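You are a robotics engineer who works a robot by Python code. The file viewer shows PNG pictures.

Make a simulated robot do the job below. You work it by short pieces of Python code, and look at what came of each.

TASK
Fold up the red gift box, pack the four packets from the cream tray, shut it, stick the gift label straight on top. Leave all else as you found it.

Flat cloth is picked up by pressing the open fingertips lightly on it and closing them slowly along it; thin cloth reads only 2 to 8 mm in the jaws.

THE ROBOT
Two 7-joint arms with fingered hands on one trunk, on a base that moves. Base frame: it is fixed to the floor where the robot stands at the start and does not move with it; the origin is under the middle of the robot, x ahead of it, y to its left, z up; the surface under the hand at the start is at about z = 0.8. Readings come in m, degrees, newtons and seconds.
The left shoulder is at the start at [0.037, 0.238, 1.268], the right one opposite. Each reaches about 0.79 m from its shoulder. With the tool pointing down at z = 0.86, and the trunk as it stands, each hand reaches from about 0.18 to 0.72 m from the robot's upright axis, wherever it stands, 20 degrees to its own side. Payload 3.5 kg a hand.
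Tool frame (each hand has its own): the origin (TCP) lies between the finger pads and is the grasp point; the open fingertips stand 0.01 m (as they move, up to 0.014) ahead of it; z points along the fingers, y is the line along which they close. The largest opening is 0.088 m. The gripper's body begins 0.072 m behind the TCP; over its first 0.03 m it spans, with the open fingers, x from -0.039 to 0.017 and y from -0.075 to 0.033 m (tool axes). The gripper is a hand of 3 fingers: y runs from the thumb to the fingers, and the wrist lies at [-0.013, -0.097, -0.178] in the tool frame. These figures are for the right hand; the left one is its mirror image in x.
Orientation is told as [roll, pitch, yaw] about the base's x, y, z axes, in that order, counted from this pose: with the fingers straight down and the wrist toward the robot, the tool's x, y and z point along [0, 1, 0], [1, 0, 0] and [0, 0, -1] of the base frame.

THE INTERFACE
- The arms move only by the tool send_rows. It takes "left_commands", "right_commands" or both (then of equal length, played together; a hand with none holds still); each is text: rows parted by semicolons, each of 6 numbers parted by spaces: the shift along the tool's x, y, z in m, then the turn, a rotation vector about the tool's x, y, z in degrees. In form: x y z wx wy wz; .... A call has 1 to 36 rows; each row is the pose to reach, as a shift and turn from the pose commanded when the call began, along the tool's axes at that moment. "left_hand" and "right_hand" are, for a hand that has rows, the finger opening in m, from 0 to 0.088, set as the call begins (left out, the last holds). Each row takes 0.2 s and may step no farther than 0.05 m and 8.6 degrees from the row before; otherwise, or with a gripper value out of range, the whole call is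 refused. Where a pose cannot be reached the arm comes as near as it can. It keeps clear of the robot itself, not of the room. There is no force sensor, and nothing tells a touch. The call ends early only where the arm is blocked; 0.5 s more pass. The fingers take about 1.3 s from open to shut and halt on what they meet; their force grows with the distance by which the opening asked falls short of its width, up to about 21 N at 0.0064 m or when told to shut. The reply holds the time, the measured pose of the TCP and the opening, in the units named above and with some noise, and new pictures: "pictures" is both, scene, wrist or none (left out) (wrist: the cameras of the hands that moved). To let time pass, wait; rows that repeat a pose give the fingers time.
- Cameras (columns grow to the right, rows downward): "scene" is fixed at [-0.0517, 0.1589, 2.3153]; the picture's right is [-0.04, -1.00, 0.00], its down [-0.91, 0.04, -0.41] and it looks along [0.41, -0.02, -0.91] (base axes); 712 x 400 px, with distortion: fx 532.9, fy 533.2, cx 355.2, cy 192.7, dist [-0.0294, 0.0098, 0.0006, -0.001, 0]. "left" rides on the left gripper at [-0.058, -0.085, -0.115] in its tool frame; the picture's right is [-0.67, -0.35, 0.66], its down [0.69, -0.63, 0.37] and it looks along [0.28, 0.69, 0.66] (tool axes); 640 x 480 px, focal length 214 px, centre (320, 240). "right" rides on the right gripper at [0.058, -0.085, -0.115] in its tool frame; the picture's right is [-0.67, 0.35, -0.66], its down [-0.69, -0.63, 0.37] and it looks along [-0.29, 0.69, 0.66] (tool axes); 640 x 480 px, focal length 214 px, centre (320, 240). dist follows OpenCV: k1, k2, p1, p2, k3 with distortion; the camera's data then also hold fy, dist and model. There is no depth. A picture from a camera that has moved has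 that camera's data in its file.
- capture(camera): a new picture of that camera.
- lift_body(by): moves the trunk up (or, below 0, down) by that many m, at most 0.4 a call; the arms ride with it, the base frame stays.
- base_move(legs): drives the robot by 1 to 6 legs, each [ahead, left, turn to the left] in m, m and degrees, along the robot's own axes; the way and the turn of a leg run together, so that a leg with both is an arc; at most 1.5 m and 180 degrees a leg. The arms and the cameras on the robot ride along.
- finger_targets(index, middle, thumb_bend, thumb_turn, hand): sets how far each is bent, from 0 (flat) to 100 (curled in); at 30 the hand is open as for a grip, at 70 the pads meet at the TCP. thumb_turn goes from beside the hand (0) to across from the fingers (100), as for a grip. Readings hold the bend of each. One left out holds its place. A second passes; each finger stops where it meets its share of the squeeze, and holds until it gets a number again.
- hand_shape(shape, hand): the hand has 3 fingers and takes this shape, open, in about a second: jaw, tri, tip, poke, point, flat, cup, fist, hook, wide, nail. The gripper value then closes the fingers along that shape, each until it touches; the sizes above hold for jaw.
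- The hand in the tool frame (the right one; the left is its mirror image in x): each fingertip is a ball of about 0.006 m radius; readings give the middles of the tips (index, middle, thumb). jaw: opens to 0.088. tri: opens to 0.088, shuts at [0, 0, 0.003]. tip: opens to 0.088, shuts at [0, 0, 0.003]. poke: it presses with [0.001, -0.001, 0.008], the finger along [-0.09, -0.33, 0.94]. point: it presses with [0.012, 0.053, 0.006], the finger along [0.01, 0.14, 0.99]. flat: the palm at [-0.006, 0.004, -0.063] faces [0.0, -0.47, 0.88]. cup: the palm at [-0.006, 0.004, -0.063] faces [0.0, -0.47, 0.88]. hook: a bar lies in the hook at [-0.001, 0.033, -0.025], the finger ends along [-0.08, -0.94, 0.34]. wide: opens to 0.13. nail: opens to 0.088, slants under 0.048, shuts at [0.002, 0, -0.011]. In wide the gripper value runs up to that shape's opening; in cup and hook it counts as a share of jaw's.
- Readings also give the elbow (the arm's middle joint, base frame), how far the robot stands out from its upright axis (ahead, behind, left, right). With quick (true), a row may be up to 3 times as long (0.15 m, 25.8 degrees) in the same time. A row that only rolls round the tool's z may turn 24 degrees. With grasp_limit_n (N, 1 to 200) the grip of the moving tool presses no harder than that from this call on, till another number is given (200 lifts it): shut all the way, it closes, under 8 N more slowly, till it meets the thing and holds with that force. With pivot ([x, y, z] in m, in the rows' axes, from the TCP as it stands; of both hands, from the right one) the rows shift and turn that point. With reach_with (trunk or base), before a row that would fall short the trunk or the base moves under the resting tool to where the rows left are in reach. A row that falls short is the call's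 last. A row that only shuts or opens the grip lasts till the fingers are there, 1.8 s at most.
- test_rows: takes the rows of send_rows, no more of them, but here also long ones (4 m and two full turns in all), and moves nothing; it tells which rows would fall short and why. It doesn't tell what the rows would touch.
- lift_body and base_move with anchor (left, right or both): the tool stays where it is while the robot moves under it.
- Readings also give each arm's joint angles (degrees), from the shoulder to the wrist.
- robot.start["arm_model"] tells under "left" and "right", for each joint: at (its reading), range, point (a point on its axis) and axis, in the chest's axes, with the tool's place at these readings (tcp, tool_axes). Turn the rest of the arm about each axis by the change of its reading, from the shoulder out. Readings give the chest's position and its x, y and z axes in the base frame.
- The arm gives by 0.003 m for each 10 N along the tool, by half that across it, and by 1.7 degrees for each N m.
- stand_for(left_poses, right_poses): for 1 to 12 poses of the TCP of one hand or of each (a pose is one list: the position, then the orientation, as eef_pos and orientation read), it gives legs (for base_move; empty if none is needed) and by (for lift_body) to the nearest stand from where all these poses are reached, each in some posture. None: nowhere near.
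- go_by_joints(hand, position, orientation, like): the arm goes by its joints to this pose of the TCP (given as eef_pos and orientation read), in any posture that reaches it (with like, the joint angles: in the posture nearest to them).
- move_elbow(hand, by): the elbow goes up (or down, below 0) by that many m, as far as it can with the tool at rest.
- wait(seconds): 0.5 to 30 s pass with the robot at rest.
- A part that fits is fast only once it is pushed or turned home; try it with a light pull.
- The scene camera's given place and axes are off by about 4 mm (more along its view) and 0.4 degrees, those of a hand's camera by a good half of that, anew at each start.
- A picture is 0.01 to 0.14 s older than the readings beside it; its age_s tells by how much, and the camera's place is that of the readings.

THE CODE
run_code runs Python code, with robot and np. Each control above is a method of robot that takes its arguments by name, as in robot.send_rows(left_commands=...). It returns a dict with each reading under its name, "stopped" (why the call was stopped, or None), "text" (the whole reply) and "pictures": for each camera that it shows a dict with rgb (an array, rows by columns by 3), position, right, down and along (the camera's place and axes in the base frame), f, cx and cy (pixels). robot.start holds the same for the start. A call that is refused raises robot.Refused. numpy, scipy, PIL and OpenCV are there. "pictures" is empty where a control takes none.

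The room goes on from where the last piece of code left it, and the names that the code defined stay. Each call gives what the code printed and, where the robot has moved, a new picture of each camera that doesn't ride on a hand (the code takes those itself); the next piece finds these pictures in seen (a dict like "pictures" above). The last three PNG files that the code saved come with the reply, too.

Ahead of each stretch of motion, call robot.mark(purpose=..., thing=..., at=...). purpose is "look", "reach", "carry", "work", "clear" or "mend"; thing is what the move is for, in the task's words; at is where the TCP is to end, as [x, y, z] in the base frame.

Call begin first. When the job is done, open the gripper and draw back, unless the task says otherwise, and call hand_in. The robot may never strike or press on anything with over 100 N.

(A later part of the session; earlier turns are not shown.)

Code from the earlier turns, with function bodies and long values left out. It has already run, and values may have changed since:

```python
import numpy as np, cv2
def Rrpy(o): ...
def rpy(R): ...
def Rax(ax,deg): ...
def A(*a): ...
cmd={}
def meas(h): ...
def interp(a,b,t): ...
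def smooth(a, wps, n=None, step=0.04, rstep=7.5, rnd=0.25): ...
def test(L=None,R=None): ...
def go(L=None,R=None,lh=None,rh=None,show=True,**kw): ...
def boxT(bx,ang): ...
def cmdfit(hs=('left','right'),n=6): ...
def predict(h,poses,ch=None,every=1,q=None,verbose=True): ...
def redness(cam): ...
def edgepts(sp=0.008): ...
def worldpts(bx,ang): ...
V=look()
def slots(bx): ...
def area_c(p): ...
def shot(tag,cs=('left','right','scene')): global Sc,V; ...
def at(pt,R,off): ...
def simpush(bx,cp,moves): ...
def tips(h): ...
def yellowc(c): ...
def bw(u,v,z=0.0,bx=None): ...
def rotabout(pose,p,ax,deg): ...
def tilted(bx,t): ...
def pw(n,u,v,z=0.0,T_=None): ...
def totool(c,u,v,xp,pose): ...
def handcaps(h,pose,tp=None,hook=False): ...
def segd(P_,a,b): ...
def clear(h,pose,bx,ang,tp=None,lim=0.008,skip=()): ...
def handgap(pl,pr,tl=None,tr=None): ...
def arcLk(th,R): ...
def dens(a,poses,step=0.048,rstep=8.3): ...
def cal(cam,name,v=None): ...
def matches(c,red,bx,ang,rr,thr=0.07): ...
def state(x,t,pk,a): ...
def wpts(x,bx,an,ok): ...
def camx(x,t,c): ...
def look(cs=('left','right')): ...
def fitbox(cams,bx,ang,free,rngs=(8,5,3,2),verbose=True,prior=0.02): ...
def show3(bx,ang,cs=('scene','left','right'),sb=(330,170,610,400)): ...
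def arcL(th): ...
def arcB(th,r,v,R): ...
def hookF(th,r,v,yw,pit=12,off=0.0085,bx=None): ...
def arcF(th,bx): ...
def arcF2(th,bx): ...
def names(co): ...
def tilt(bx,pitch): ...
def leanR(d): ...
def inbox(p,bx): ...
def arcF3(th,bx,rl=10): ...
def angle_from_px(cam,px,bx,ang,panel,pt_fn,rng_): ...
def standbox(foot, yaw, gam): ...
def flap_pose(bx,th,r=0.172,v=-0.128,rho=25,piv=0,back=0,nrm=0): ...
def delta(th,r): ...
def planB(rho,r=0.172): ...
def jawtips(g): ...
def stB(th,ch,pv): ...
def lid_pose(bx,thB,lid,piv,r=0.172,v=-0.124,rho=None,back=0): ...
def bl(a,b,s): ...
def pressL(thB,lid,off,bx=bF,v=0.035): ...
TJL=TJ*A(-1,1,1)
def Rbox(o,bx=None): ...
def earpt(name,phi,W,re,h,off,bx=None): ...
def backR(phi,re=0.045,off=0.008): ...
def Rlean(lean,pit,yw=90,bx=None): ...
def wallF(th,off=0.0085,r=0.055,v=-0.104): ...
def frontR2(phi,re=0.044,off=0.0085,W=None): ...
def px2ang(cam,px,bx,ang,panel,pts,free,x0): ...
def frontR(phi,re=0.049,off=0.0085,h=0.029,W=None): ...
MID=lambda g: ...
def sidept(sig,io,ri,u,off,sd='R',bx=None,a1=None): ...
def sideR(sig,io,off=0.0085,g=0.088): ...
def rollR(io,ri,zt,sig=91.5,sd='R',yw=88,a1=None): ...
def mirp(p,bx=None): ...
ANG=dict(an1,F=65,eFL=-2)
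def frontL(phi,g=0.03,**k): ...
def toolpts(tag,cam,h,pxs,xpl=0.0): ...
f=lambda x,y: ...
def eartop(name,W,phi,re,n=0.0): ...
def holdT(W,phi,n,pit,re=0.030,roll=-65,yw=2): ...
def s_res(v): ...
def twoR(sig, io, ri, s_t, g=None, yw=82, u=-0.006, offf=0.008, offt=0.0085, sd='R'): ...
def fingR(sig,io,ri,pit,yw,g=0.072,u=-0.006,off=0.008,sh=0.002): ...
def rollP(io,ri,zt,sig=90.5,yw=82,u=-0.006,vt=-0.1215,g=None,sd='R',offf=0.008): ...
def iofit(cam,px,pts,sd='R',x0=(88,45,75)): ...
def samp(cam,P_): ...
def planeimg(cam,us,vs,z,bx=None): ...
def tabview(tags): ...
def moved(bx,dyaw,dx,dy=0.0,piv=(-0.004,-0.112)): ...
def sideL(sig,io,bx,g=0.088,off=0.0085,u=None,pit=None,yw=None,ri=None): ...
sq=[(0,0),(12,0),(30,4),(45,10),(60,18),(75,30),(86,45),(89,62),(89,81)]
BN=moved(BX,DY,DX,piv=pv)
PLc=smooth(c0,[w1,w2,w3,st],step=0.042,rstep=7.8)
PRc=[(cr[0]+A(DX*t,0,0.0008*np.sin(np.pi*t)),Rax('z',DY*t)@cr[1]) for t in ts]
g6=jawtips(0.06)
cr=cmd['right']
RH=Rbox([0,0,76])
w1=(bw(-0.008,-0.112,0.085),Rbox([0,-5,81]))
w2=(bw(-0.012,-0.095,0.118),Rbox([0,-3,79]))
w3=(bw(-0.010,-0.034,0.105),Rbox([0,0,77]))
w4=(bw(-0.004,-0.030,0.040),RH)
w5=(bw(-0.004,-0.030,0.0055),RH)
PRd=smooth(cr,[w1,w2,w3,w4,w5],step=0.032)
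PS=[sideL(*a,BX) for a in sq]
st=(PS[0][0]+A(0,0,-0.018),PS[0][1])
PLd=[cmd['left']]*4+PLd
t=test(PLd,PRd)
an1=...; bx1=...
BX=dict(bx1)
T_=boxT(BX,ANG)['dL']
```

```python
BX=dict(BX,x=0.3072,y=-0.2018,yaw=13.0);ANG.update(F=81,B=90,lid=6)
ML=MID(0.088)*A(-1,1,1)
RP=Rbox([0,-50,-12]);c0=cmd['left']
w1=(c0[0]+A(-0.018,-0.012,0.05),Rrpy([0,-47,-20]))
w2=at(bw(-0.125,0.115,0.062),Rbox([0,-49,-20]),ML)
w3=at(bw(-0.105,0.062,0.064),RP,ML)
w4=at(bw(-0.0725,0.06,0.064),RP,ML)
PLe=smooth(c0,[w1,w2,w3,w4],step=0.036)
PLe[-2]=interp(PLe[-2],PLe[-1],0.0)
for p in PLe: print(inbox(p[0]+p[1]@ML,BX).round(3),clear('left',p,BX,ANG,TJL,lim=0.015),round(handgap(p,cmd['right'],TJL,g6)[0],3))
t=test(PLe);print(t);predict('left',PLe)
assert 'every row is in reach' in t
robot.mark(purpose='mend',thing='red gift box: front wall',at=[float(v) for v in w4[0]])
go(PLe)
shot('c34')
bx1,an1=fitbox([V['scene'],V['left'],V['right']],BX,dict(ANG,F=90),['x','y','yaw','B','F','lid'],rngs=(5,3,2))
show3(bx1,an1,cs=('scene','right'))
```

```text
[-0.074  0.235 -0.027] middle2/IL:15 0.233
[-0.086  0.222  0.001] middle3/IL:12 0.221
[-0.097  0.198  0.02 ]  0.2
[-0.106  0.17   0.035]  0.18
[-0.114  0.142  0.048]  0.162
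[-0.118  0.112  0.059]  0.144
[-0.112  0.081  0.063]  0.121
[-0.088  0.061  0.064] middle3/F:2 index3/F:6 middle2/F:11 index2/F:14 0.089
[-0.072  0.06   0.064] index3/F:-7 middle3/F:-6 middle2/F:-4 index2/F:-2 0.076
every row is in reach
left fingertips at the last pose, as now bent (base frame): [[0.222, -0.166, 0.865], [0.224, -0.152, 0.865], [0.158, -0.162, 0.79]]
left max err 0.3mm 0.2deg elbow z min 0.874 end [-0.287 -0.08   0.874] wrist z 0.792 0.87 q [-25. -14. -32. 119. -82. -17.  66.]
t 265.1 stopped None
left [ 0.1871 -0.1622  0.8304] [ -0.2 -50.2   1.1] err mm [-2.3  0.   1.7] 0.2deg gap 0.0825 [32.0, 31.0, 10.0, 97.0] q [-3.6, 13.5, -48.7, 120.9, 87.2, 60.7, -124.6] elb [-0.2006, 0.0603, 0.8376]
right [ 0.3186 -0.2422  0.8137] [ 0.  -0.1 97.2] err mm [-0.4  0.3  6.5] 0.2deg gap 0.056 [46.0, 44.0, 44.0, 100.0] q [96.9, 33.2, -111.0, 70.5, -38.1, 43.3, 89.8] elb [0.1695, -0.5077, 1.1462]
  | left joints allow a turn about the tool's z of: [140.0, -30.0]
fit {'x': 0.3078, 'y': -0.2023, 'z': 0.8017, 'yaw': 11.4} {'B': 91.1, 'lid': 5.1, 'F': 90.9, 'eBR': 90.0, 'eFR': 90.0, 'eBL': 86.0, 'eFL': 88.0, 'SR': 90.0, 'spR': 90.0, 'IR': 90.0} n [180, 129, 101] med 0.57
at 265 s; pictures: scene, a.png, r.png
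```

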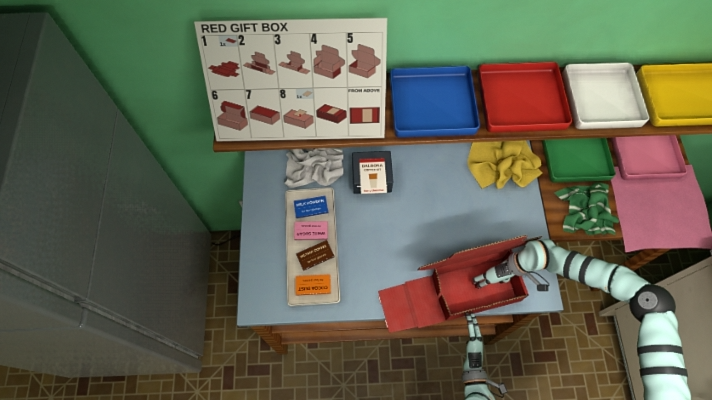

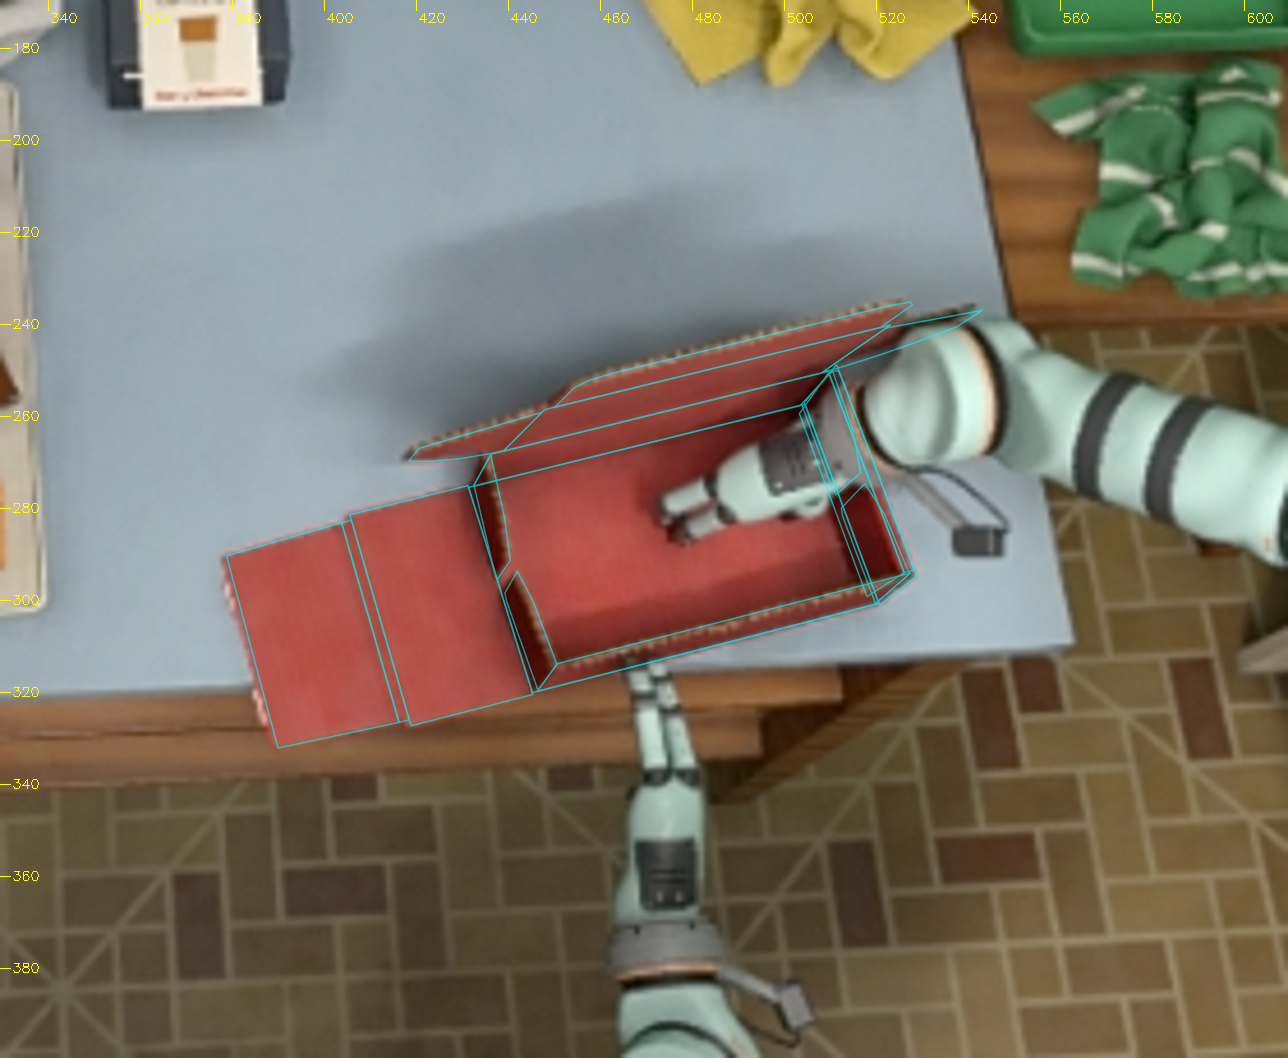

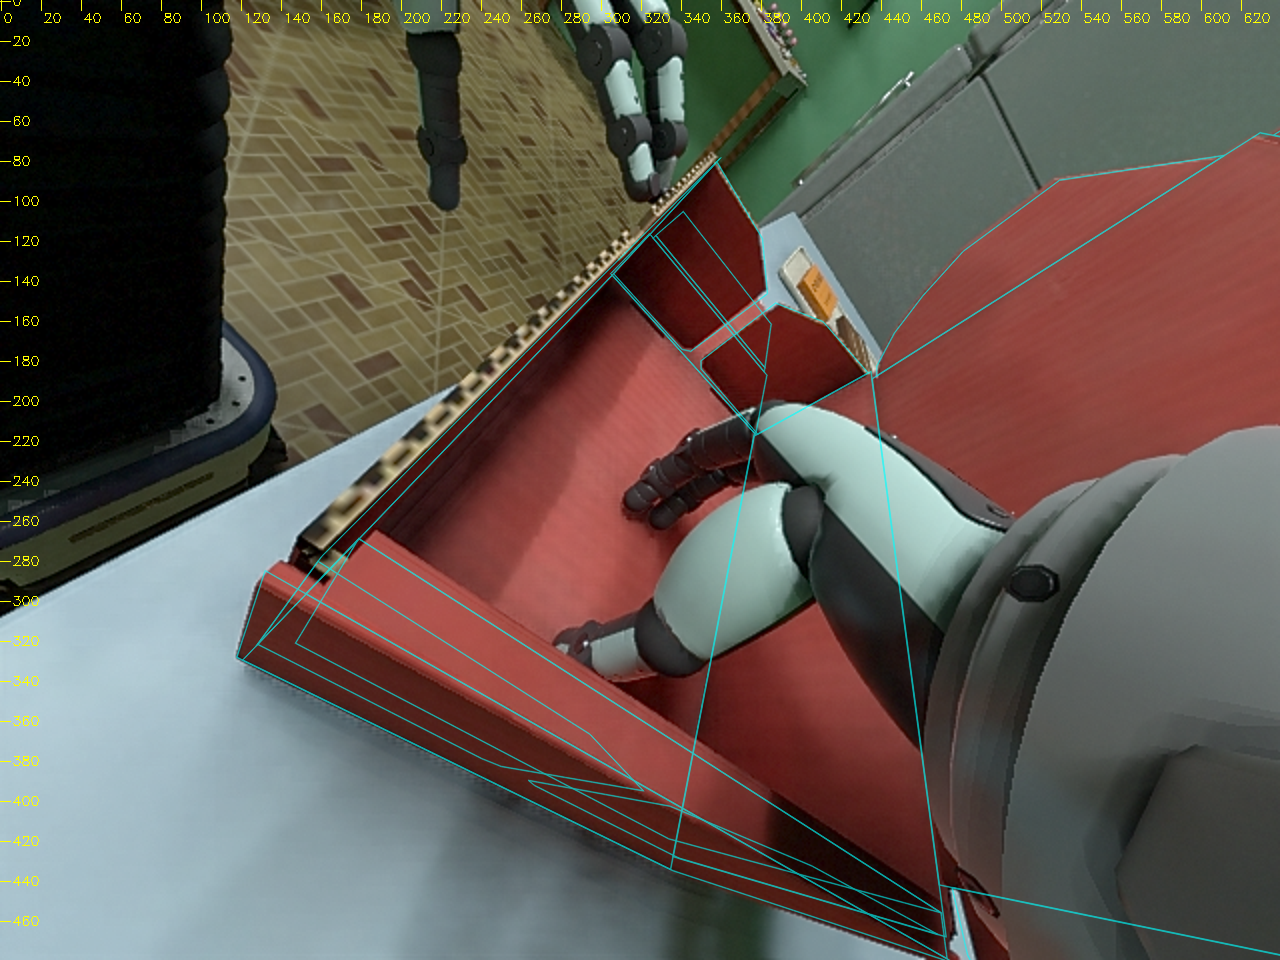

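```python
BX=dict(bx1,yaw=11.6);ANG.update(F=90,B=90.5,lid=5.5)
def sideL2(sig,io,bx=None,**k):
    return sideL(sig,io,bx or BX,u=np.interp(sig,[0,12,30,60],[-0.041,-0.037,-0.020,-0.008]),yw=np.interp(sig,[0,12,90],[42,48,82]),**k)
PS=[sideL2(*a) for a in sq]
st=(PS[0][0]+A(0,0,-0.018),PS[0][1]);c0=cmd['left']
w1=at(bw(-0.112,0.075,0.064),Rbox([0,-50,-15]),ML)
w2=at(bw(-0.112,0.170,0.040),Rbox([0,-48,-26]),ML)
w3=at(bw(-0.098,0.258,-0.045),Rbox([0,-46,-40]),ML)
PLe=smooth(c0,[w1,w2,w3,st],step=0.04)
for p in PLe: print(inbox(p[0]+p[1]@ML,BX).round(3),clear('left',p,BX,ANG,TJL,lim=0.015))
for a,p in zip(sq,PS): print(a,clear('left',p,BX,dict(ANG,SL=a[0],spL=a[1]/2,IL=a[1]/2),TJL,lim=0.012))
cr=cmd['right'];pv=bw(0.0,-0.043,0.008);ax=Rax('z',BX['yaw'])@A(0,1,0)
def rollabout(p,pv,ax,deg): Q=Rax(ax,deg);return (pv+Q@(p[0]-pv),Q@p[1])
PRe=[cr]*3+[rollabout(cr,pv,ax,d) for d in(1.5,3.5,5.5,7)]
print(test(PLe+dens(st,PS),PRe))
```

```text
[-0.095  0.069  0.064] 
[-0.11   0.099  0.058] 
[-0.112  0.134  0.049] 
[-0.11   0.167  0.034] 
[-0.107  0.197  0.013] 
[-0.103  0.224 -0.012] 
[-0.091  0.248 -0.036] 
[-0.058  0.257 -0.046] 
[-0.041  0.256 -0.046] middle3/TABLE:8 index1/IL:11 index2/IL:13 middle1/IL:14
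(0, 0) index2/IL:-2 index1/IL:-1 middle1/IL:0 middle2/IL:1 index3/IL:7 middle3/TABLE:8 middle3/IL:10
(12, 0) index1/IL:-5 index2/IL:-4 index3/IL:5 middle3/TABLE:5 middle2/IL:6 middle1/IL:7 middle3/IL:10
(30, 4) index2/IL:-2 index3/IL:1 index1/IL:3 middle2/IL:6 middle3/IL:8
(45, 10) index2/IL:-2 index3/IL:-1 middle3/IL:4 middle2/IL:6 index1/IL:9
(60, 18) index3/IL:0 middle3/IL:4 index2/IL:5 middle2/IL:12
(75, 30) index3/IL:0 middle3/IL:2
(86, 45) index3/IL:1 middle3/IL:1
(89, 62) index3/IL:1 middle3/IL:1
(89, 81) index3/IL:1 middle3/IL:1 thumb3/SL:11
every row is in reach
left fingertips at the last pose, as now bent (base frame): [[0.28, -0.145, 0.901], [0.294, -0.14, 0.9], [0.261, -0.077, 0.832]]
right fingertips at the last pose, as now bent (base frame): [[0.31, -0.21, 0.804], [0.324, -0.208, 0.803], [0.323, -0.276, 0.805]]
at 265 s; pictures: scene
```

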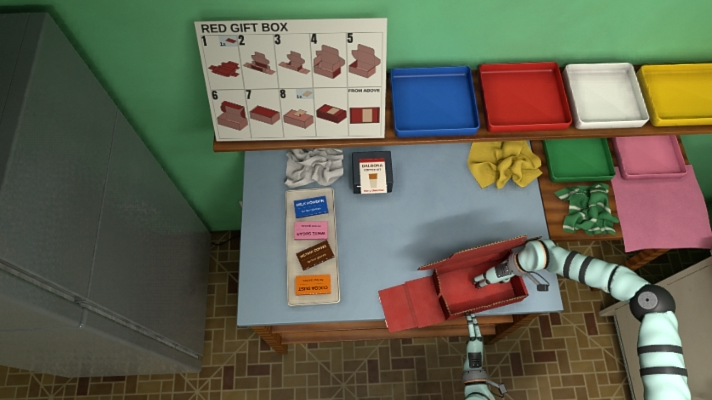

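```python
robot.mark(purpose='reach',thing='red gift box: left side wall',at=[float(v) for v in st[0]])
go(PLe,PRe)
shot('c35')
bx1,an1=fitbox([V['scene'],V['left'],V['right']],BX,dict(ANG,F=89,lid=1),['x','y','yaw','B','F','lid','dR'],rngs=(7,5,3,2))
show3(bx1,an1)
```

```text
t 268.0 stopped None
left [0.184  0.0575 0.7216] [  0.1 -46.2 -30.2] err mm [0.1 0.7 1. ] 0.3deg gap 0.0832 [32.0, 30.0, 9.0, 97.0] q [6.4, 66.8, -54.4, 99.3, 51.7, 45.5, -26.0] elb [-0.1323, 0.2809, 0.9892]
right [ 0.3204 -0.2395  0.8137] [ 6.6  0.  97.3] err mm [1.7 3.1 6.8] 0.7deg gap 0.0589 [44.0, 46.0, 42.0, 99.0] q [95.8, 29.3, -110.7, 61.4, -37.5, 55.0, 86.4] elb [0.1711, -0.4899, 1.135]
  | left joints allow a turn about the tool's z of: [150.0, -310.0] / right joints allow a turn about the tool's z of: [60.0, -30.0]
fit {'x': 0.3083, 'y': -0.2039, 'z': 0.8017, 'yaw': 11.5} {'B': 86.4, 'lid': 3.4, 'F': 90.1, 'eBR': 90.0, 'eFR': 90.0, 'eBL': 86.0, 'eFL': 88.0, 'SR': 90.0, 'spR': 90.0, 'IR': 90.0, 'dR': -2.4} n [176, 89, 84] med 0.43
at 268 s; pictures: scene, a.png, l.png, r.png
```

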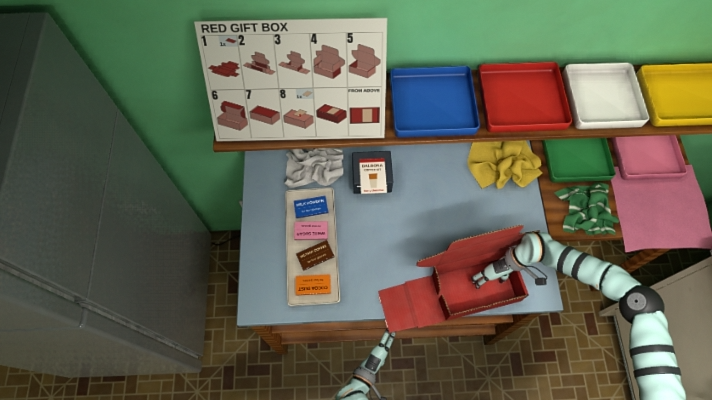

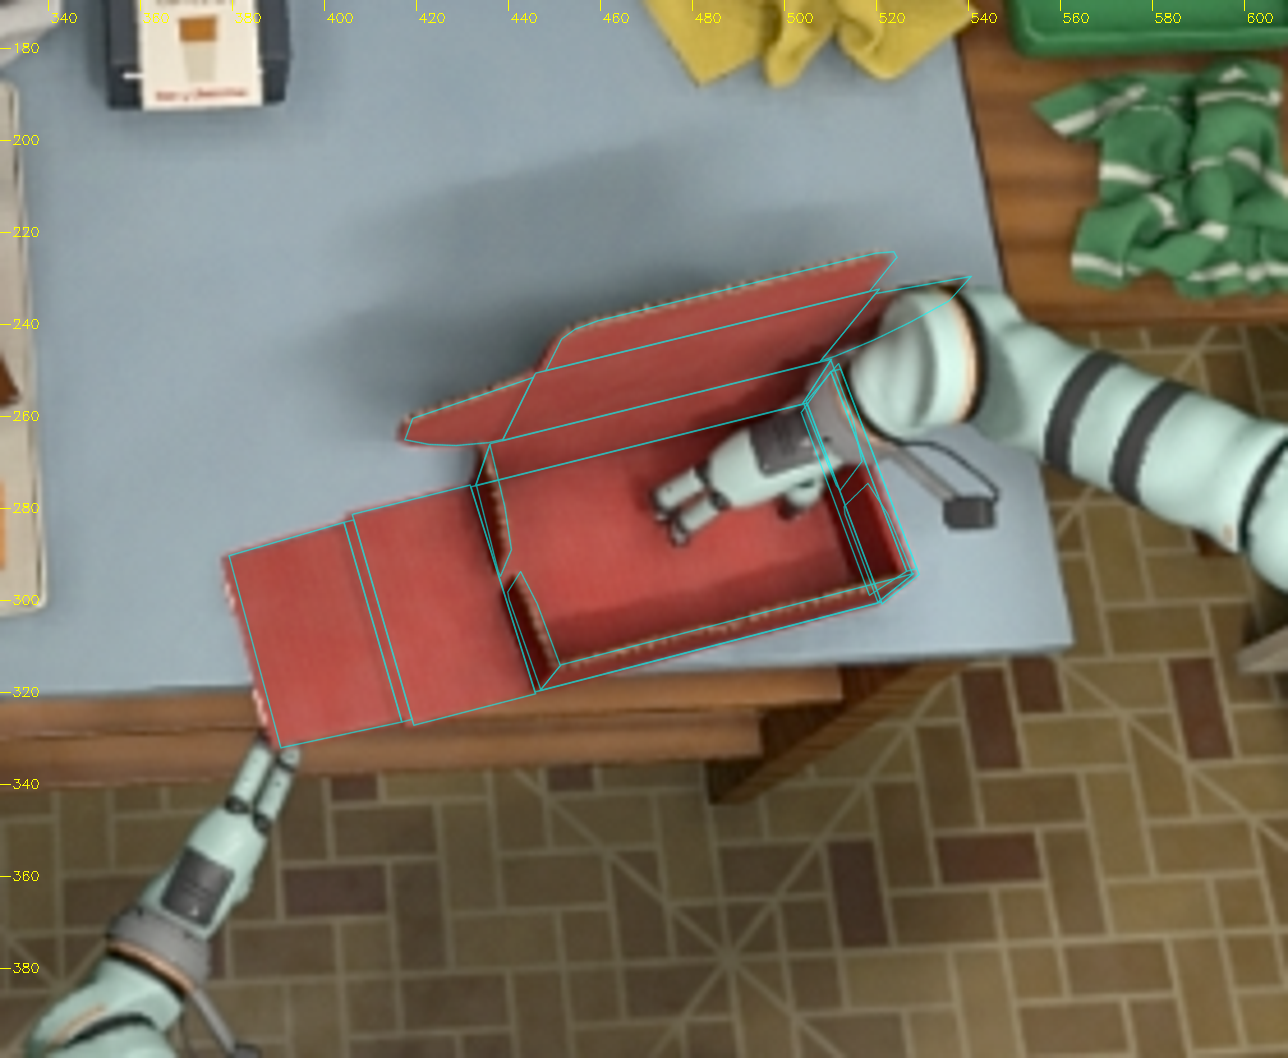

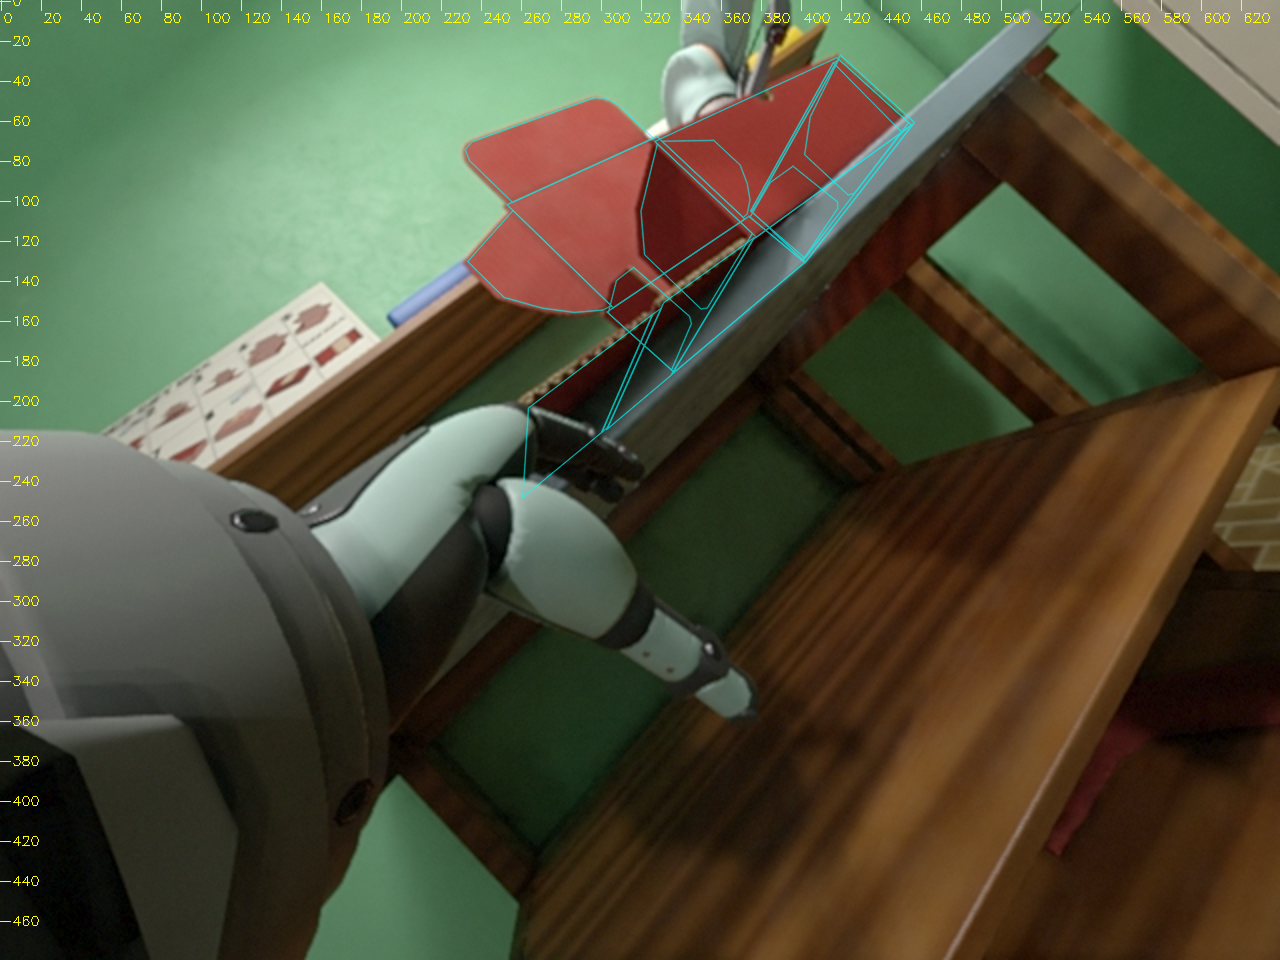

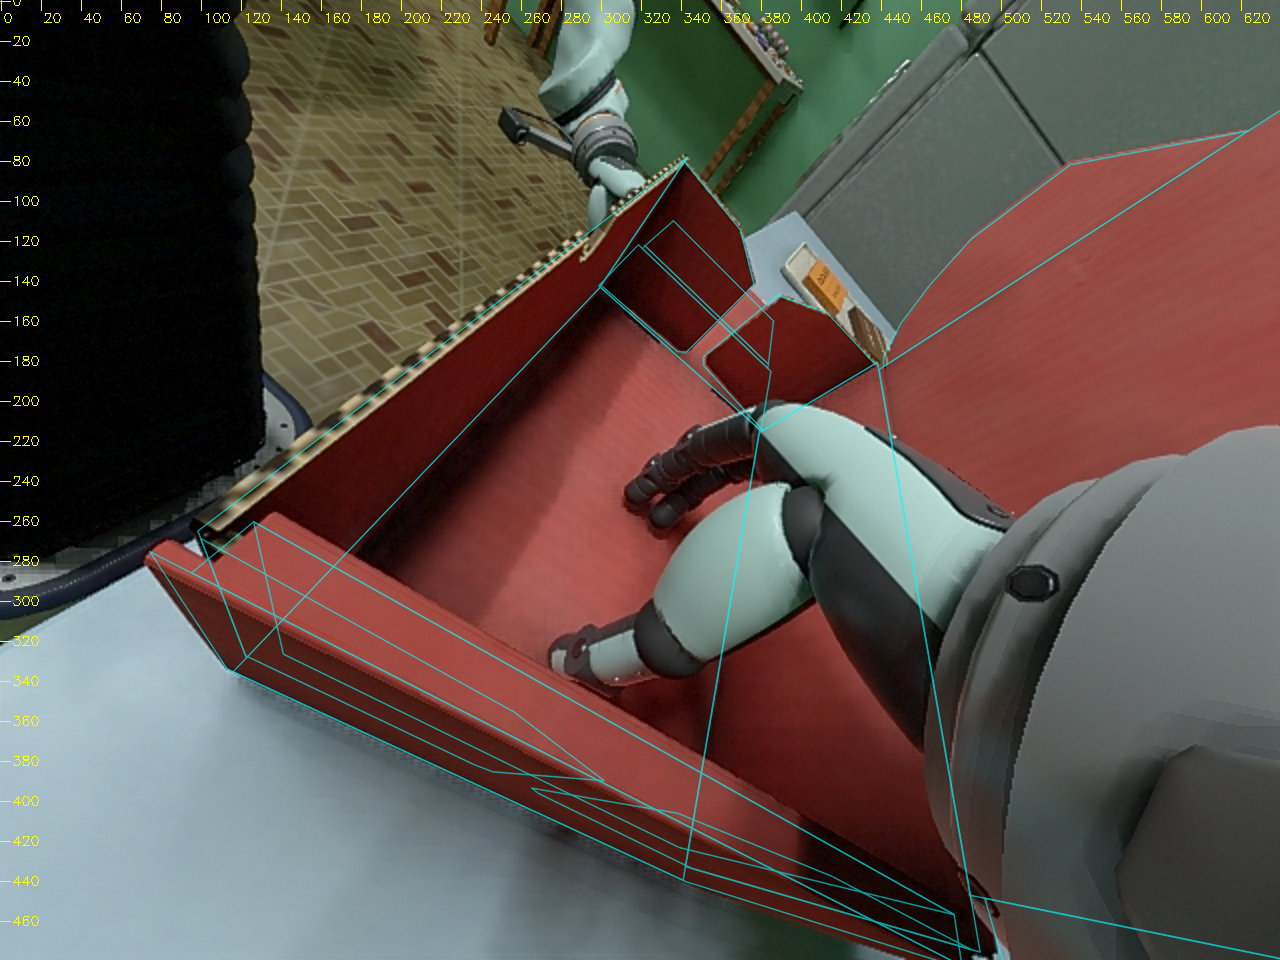

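```python
BX=dict(bx1,y=-0.2030);ANG.update(F=90,B=87,lid=3)
PS=[sideL2(*a) for a in sq]
robot.mark(purpose='work',thing='red gift box: left side wall',at=[float(v) for v in PS[-1][0]])
P1=dens(cmd['left'],PS[:4],step=0.03);print(len(P1))
go(P1)
shot('c36')
bx1,an1=fitbox([V['scene'],V['left'],V['right']],BX,dict(ANG,SL=46,spL=5,IL=5,eBL=88),['x','y','yaw','B','lid','SL','IL'],rngs=(7,5,3,2))
show3(bx1,an1)
```

```text
8
t 270.1 stopped None
left [0.2285 0.0258 0.8669] [  0.3 -49.9 -51.3] err mm [-1.  -0.9  1.2] 0.3deg gap 0.0845 [31.0, 30.0, 10.0, 97.0] q [26.0, 85.2, -58.8, 110.7, 35.6, 41.8, 5.5] elb [-0.0774, 0.3032, 1.0939]
right [ 0.3205 -0.2394  0.8136] [ 6.6  0.  97.3] err mm [1.8 3.2 6.7] 0.7deg gap 0.0592 [44.0, 46.0, 42.0, 99.0] q [95.9, 29.4, -110.7, 61.6, -37.5, 54.9, 86.5] elb [0.1725, -0.4925, 1.137]
  | left joints allow a turn about the tool's z of: [220.0, -100.0]
fit {'x': 0.3085, 'y': -0.2038, 'z': 0.8017, 'yaw': 11.5} {'B': 85.9, 'lid': 4.8, 'F': 90.0, 'eBR': 90.0, 'eFR': 90.0, 'eBL': 88.0, 'eFL': 88.0, 'SR': 90.0, 'spR': 90.0, 'IR': 90.0, 'SL': 45.2, 'spL': 5.0, 'IL': 12.8} n [166, 233, 106] med 0.58
at 270 s; pictures: scene, a.png, l.png, r.png
```

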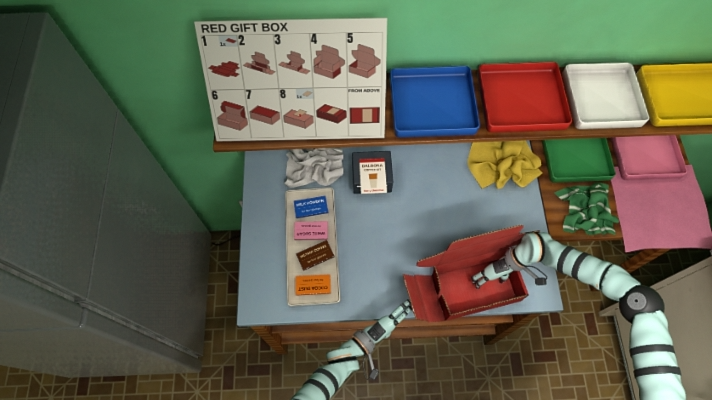

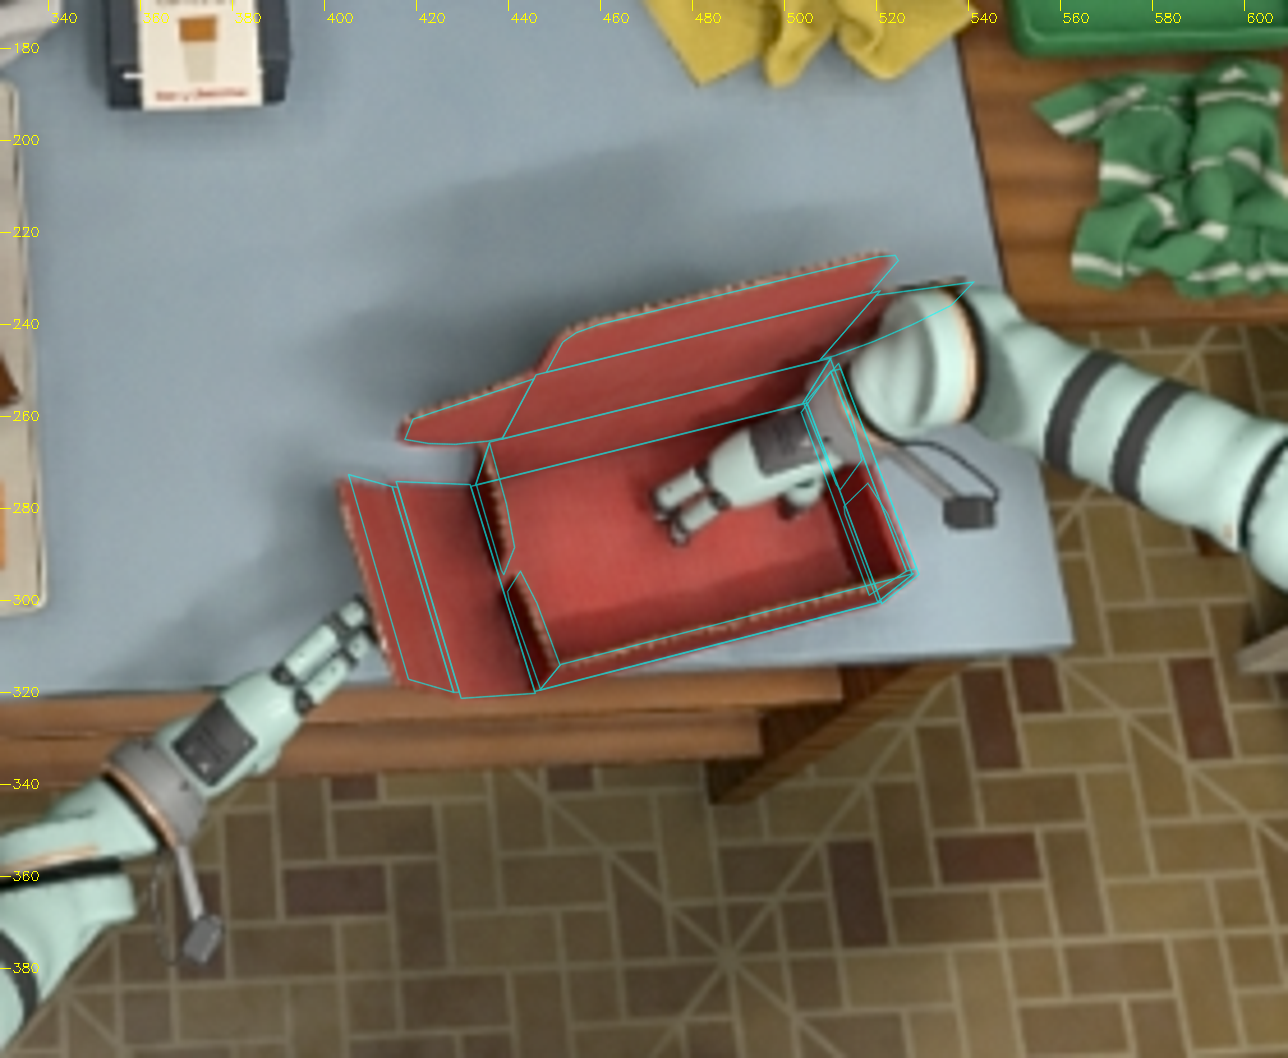

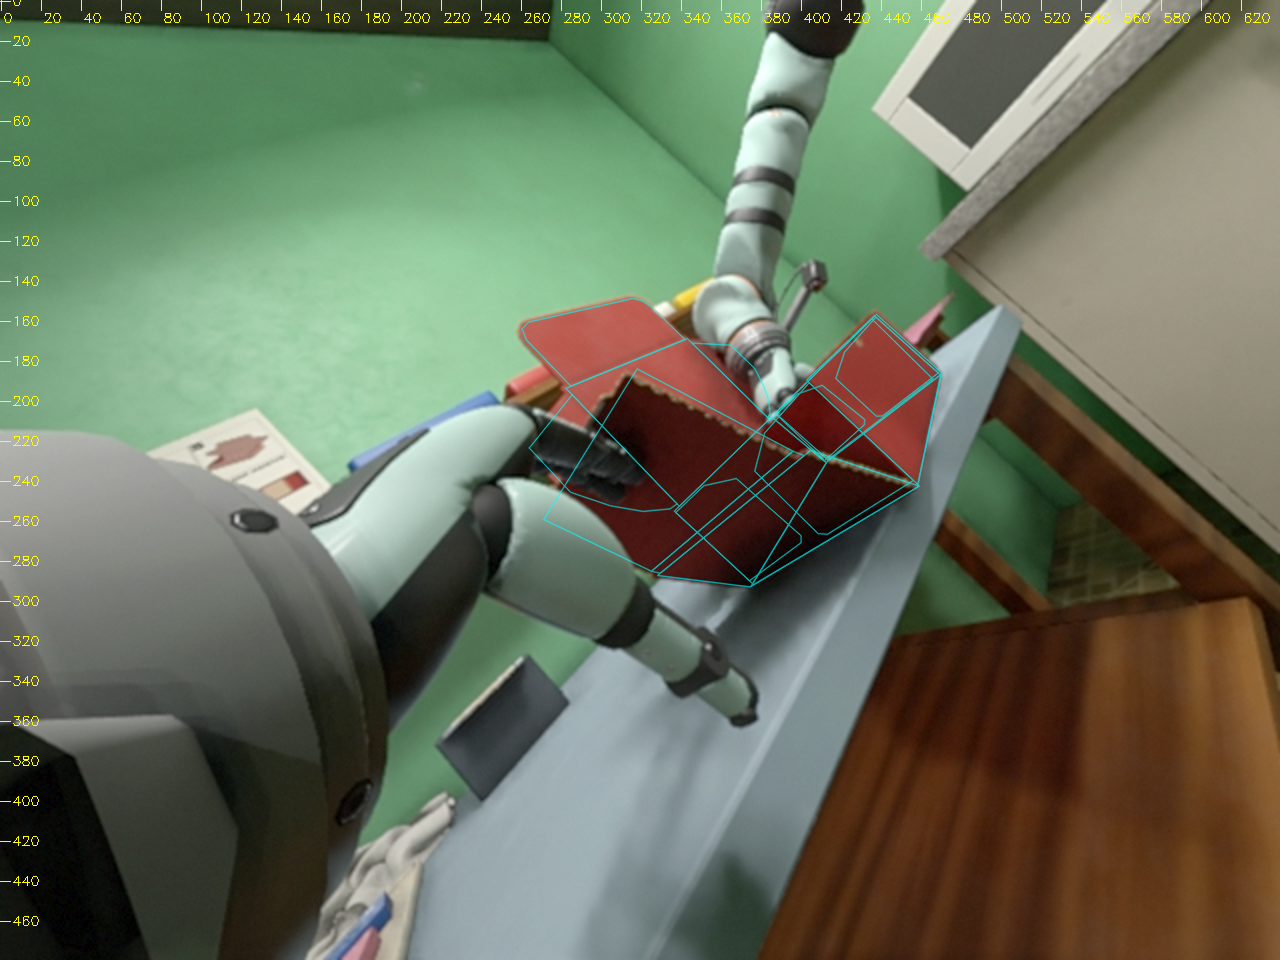

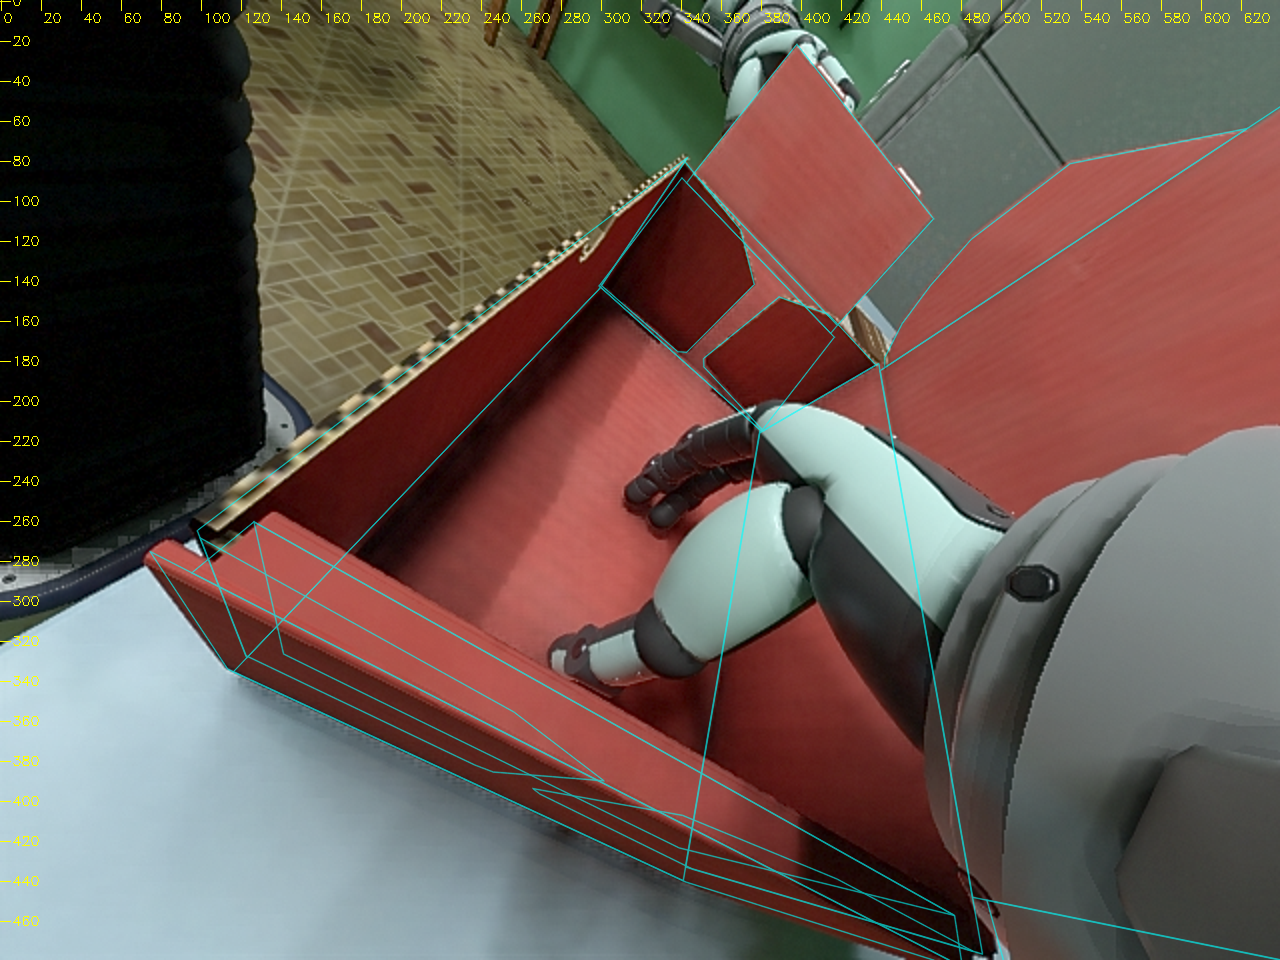

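```python
shot('d0')
an=dict(ANG);an.update(SL=45,spL=6,IL=6)
show3(BX,an)
for k in ('left','right'): print(k,meas(k)[0].round(4),np.round(rpy(meas(k)[1]),1),cmd[k][0].round(4))
for p,(s,i) in zip(PS,sq):
    an=dict(ANG);an.update(SL=s,spL=i/2,IL=i/2)
    print(s,i,p[0].round(4),np.round(rpy(p[1]),1),clear('left',p,BX,an,jawtips(0.088)*A(-1,1,1)),handgap(p,cmd['right'],jawtips(0.088)*A(-1,1,1),jawtips(0.06)))
```

```text
left [0.2285 0.0258 0.8669] [  0.3 -49.9 -51.3] [0.2295 0.0267 0.8657]
right [ 0.3205 -0.2394  0.8136] [ 6.6  0.  97.3] [ 0.3187 -0.2426  0.8069]
0 0 [0.1848 0.0563 0.7386] [ -0.  -46.  -30.5] index2/IL:-2 index1/IL:-1 middle1/IL:-1 middle2/IL:-1 index3/IL:7 middle3/IL:8 (np.float64(0.24333609841589066), 'index3', 'index2')
12 0 [0.1908 0.0617 0.7711] [ -0.  -47.  -36.5] index1/IL:-5 index2/IL:-4 middle2/IL:4 index3/IL:5 middle1/IL:6 middle3/TABLE:6 (np.float64(0.24059715932654743), 'index3', 'index1')
30 4 [0.2142 0.0534 0.8261] [ -0.  -48.7 -44.3] index2/IL:-2 index3/IL:0 index1/IL:3 middle2/IL:5 middle3/IL:6 (np.float64(0.22238354929609946), 'index3', 'index1')
45 10 [0.2295 0.0267 0.8657] [  0.  -50.  -50.9] index2/IL:-2 index3/IL:-1 middle3/IL:4 middle2/IL:5 (np.float64(0.19980758221238343), 'index3', 'index1')
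60 18 [ 0.2458 -0.0061  0.8909] [  0.  -50.  -57.4] index3/IL:-1 middle3/IL:4 index2/IL:5 (np.float64(0.17357801222521152), 'index3', 'palm')
75 30 [ 0.2584 -0.0502  0.9019] [  0.  -50.  -63.9] index3/IL:0 middle3/IL:3 (np.float64(0.13430141711851012), 'index3', 'palm')
86 45 [ 0.2688 -0.0875  0.8948] [  0.  -49.9 -68.7] index3/IL:1 middle3/IL:2 (np.float64(0.0965823009578583), 'middle3', 'palm')
89 62 [ 0.2726 -0.1035  0.8827] [  0.  -47.4 -70. ] index3/IL:1 middle3/IL:2 (np.float64(0.07432298756382243), 'middle3', 'palm')
89 81 [ 0.2737 -0.11    0.868 ] [  0. -45. -70.] index3/IL:1 middle3/IL:2 (np.float64(0.060864104803518046), 'middle3', 'palm')
at 270 s; pictures: a.png, l.png, r.png
```

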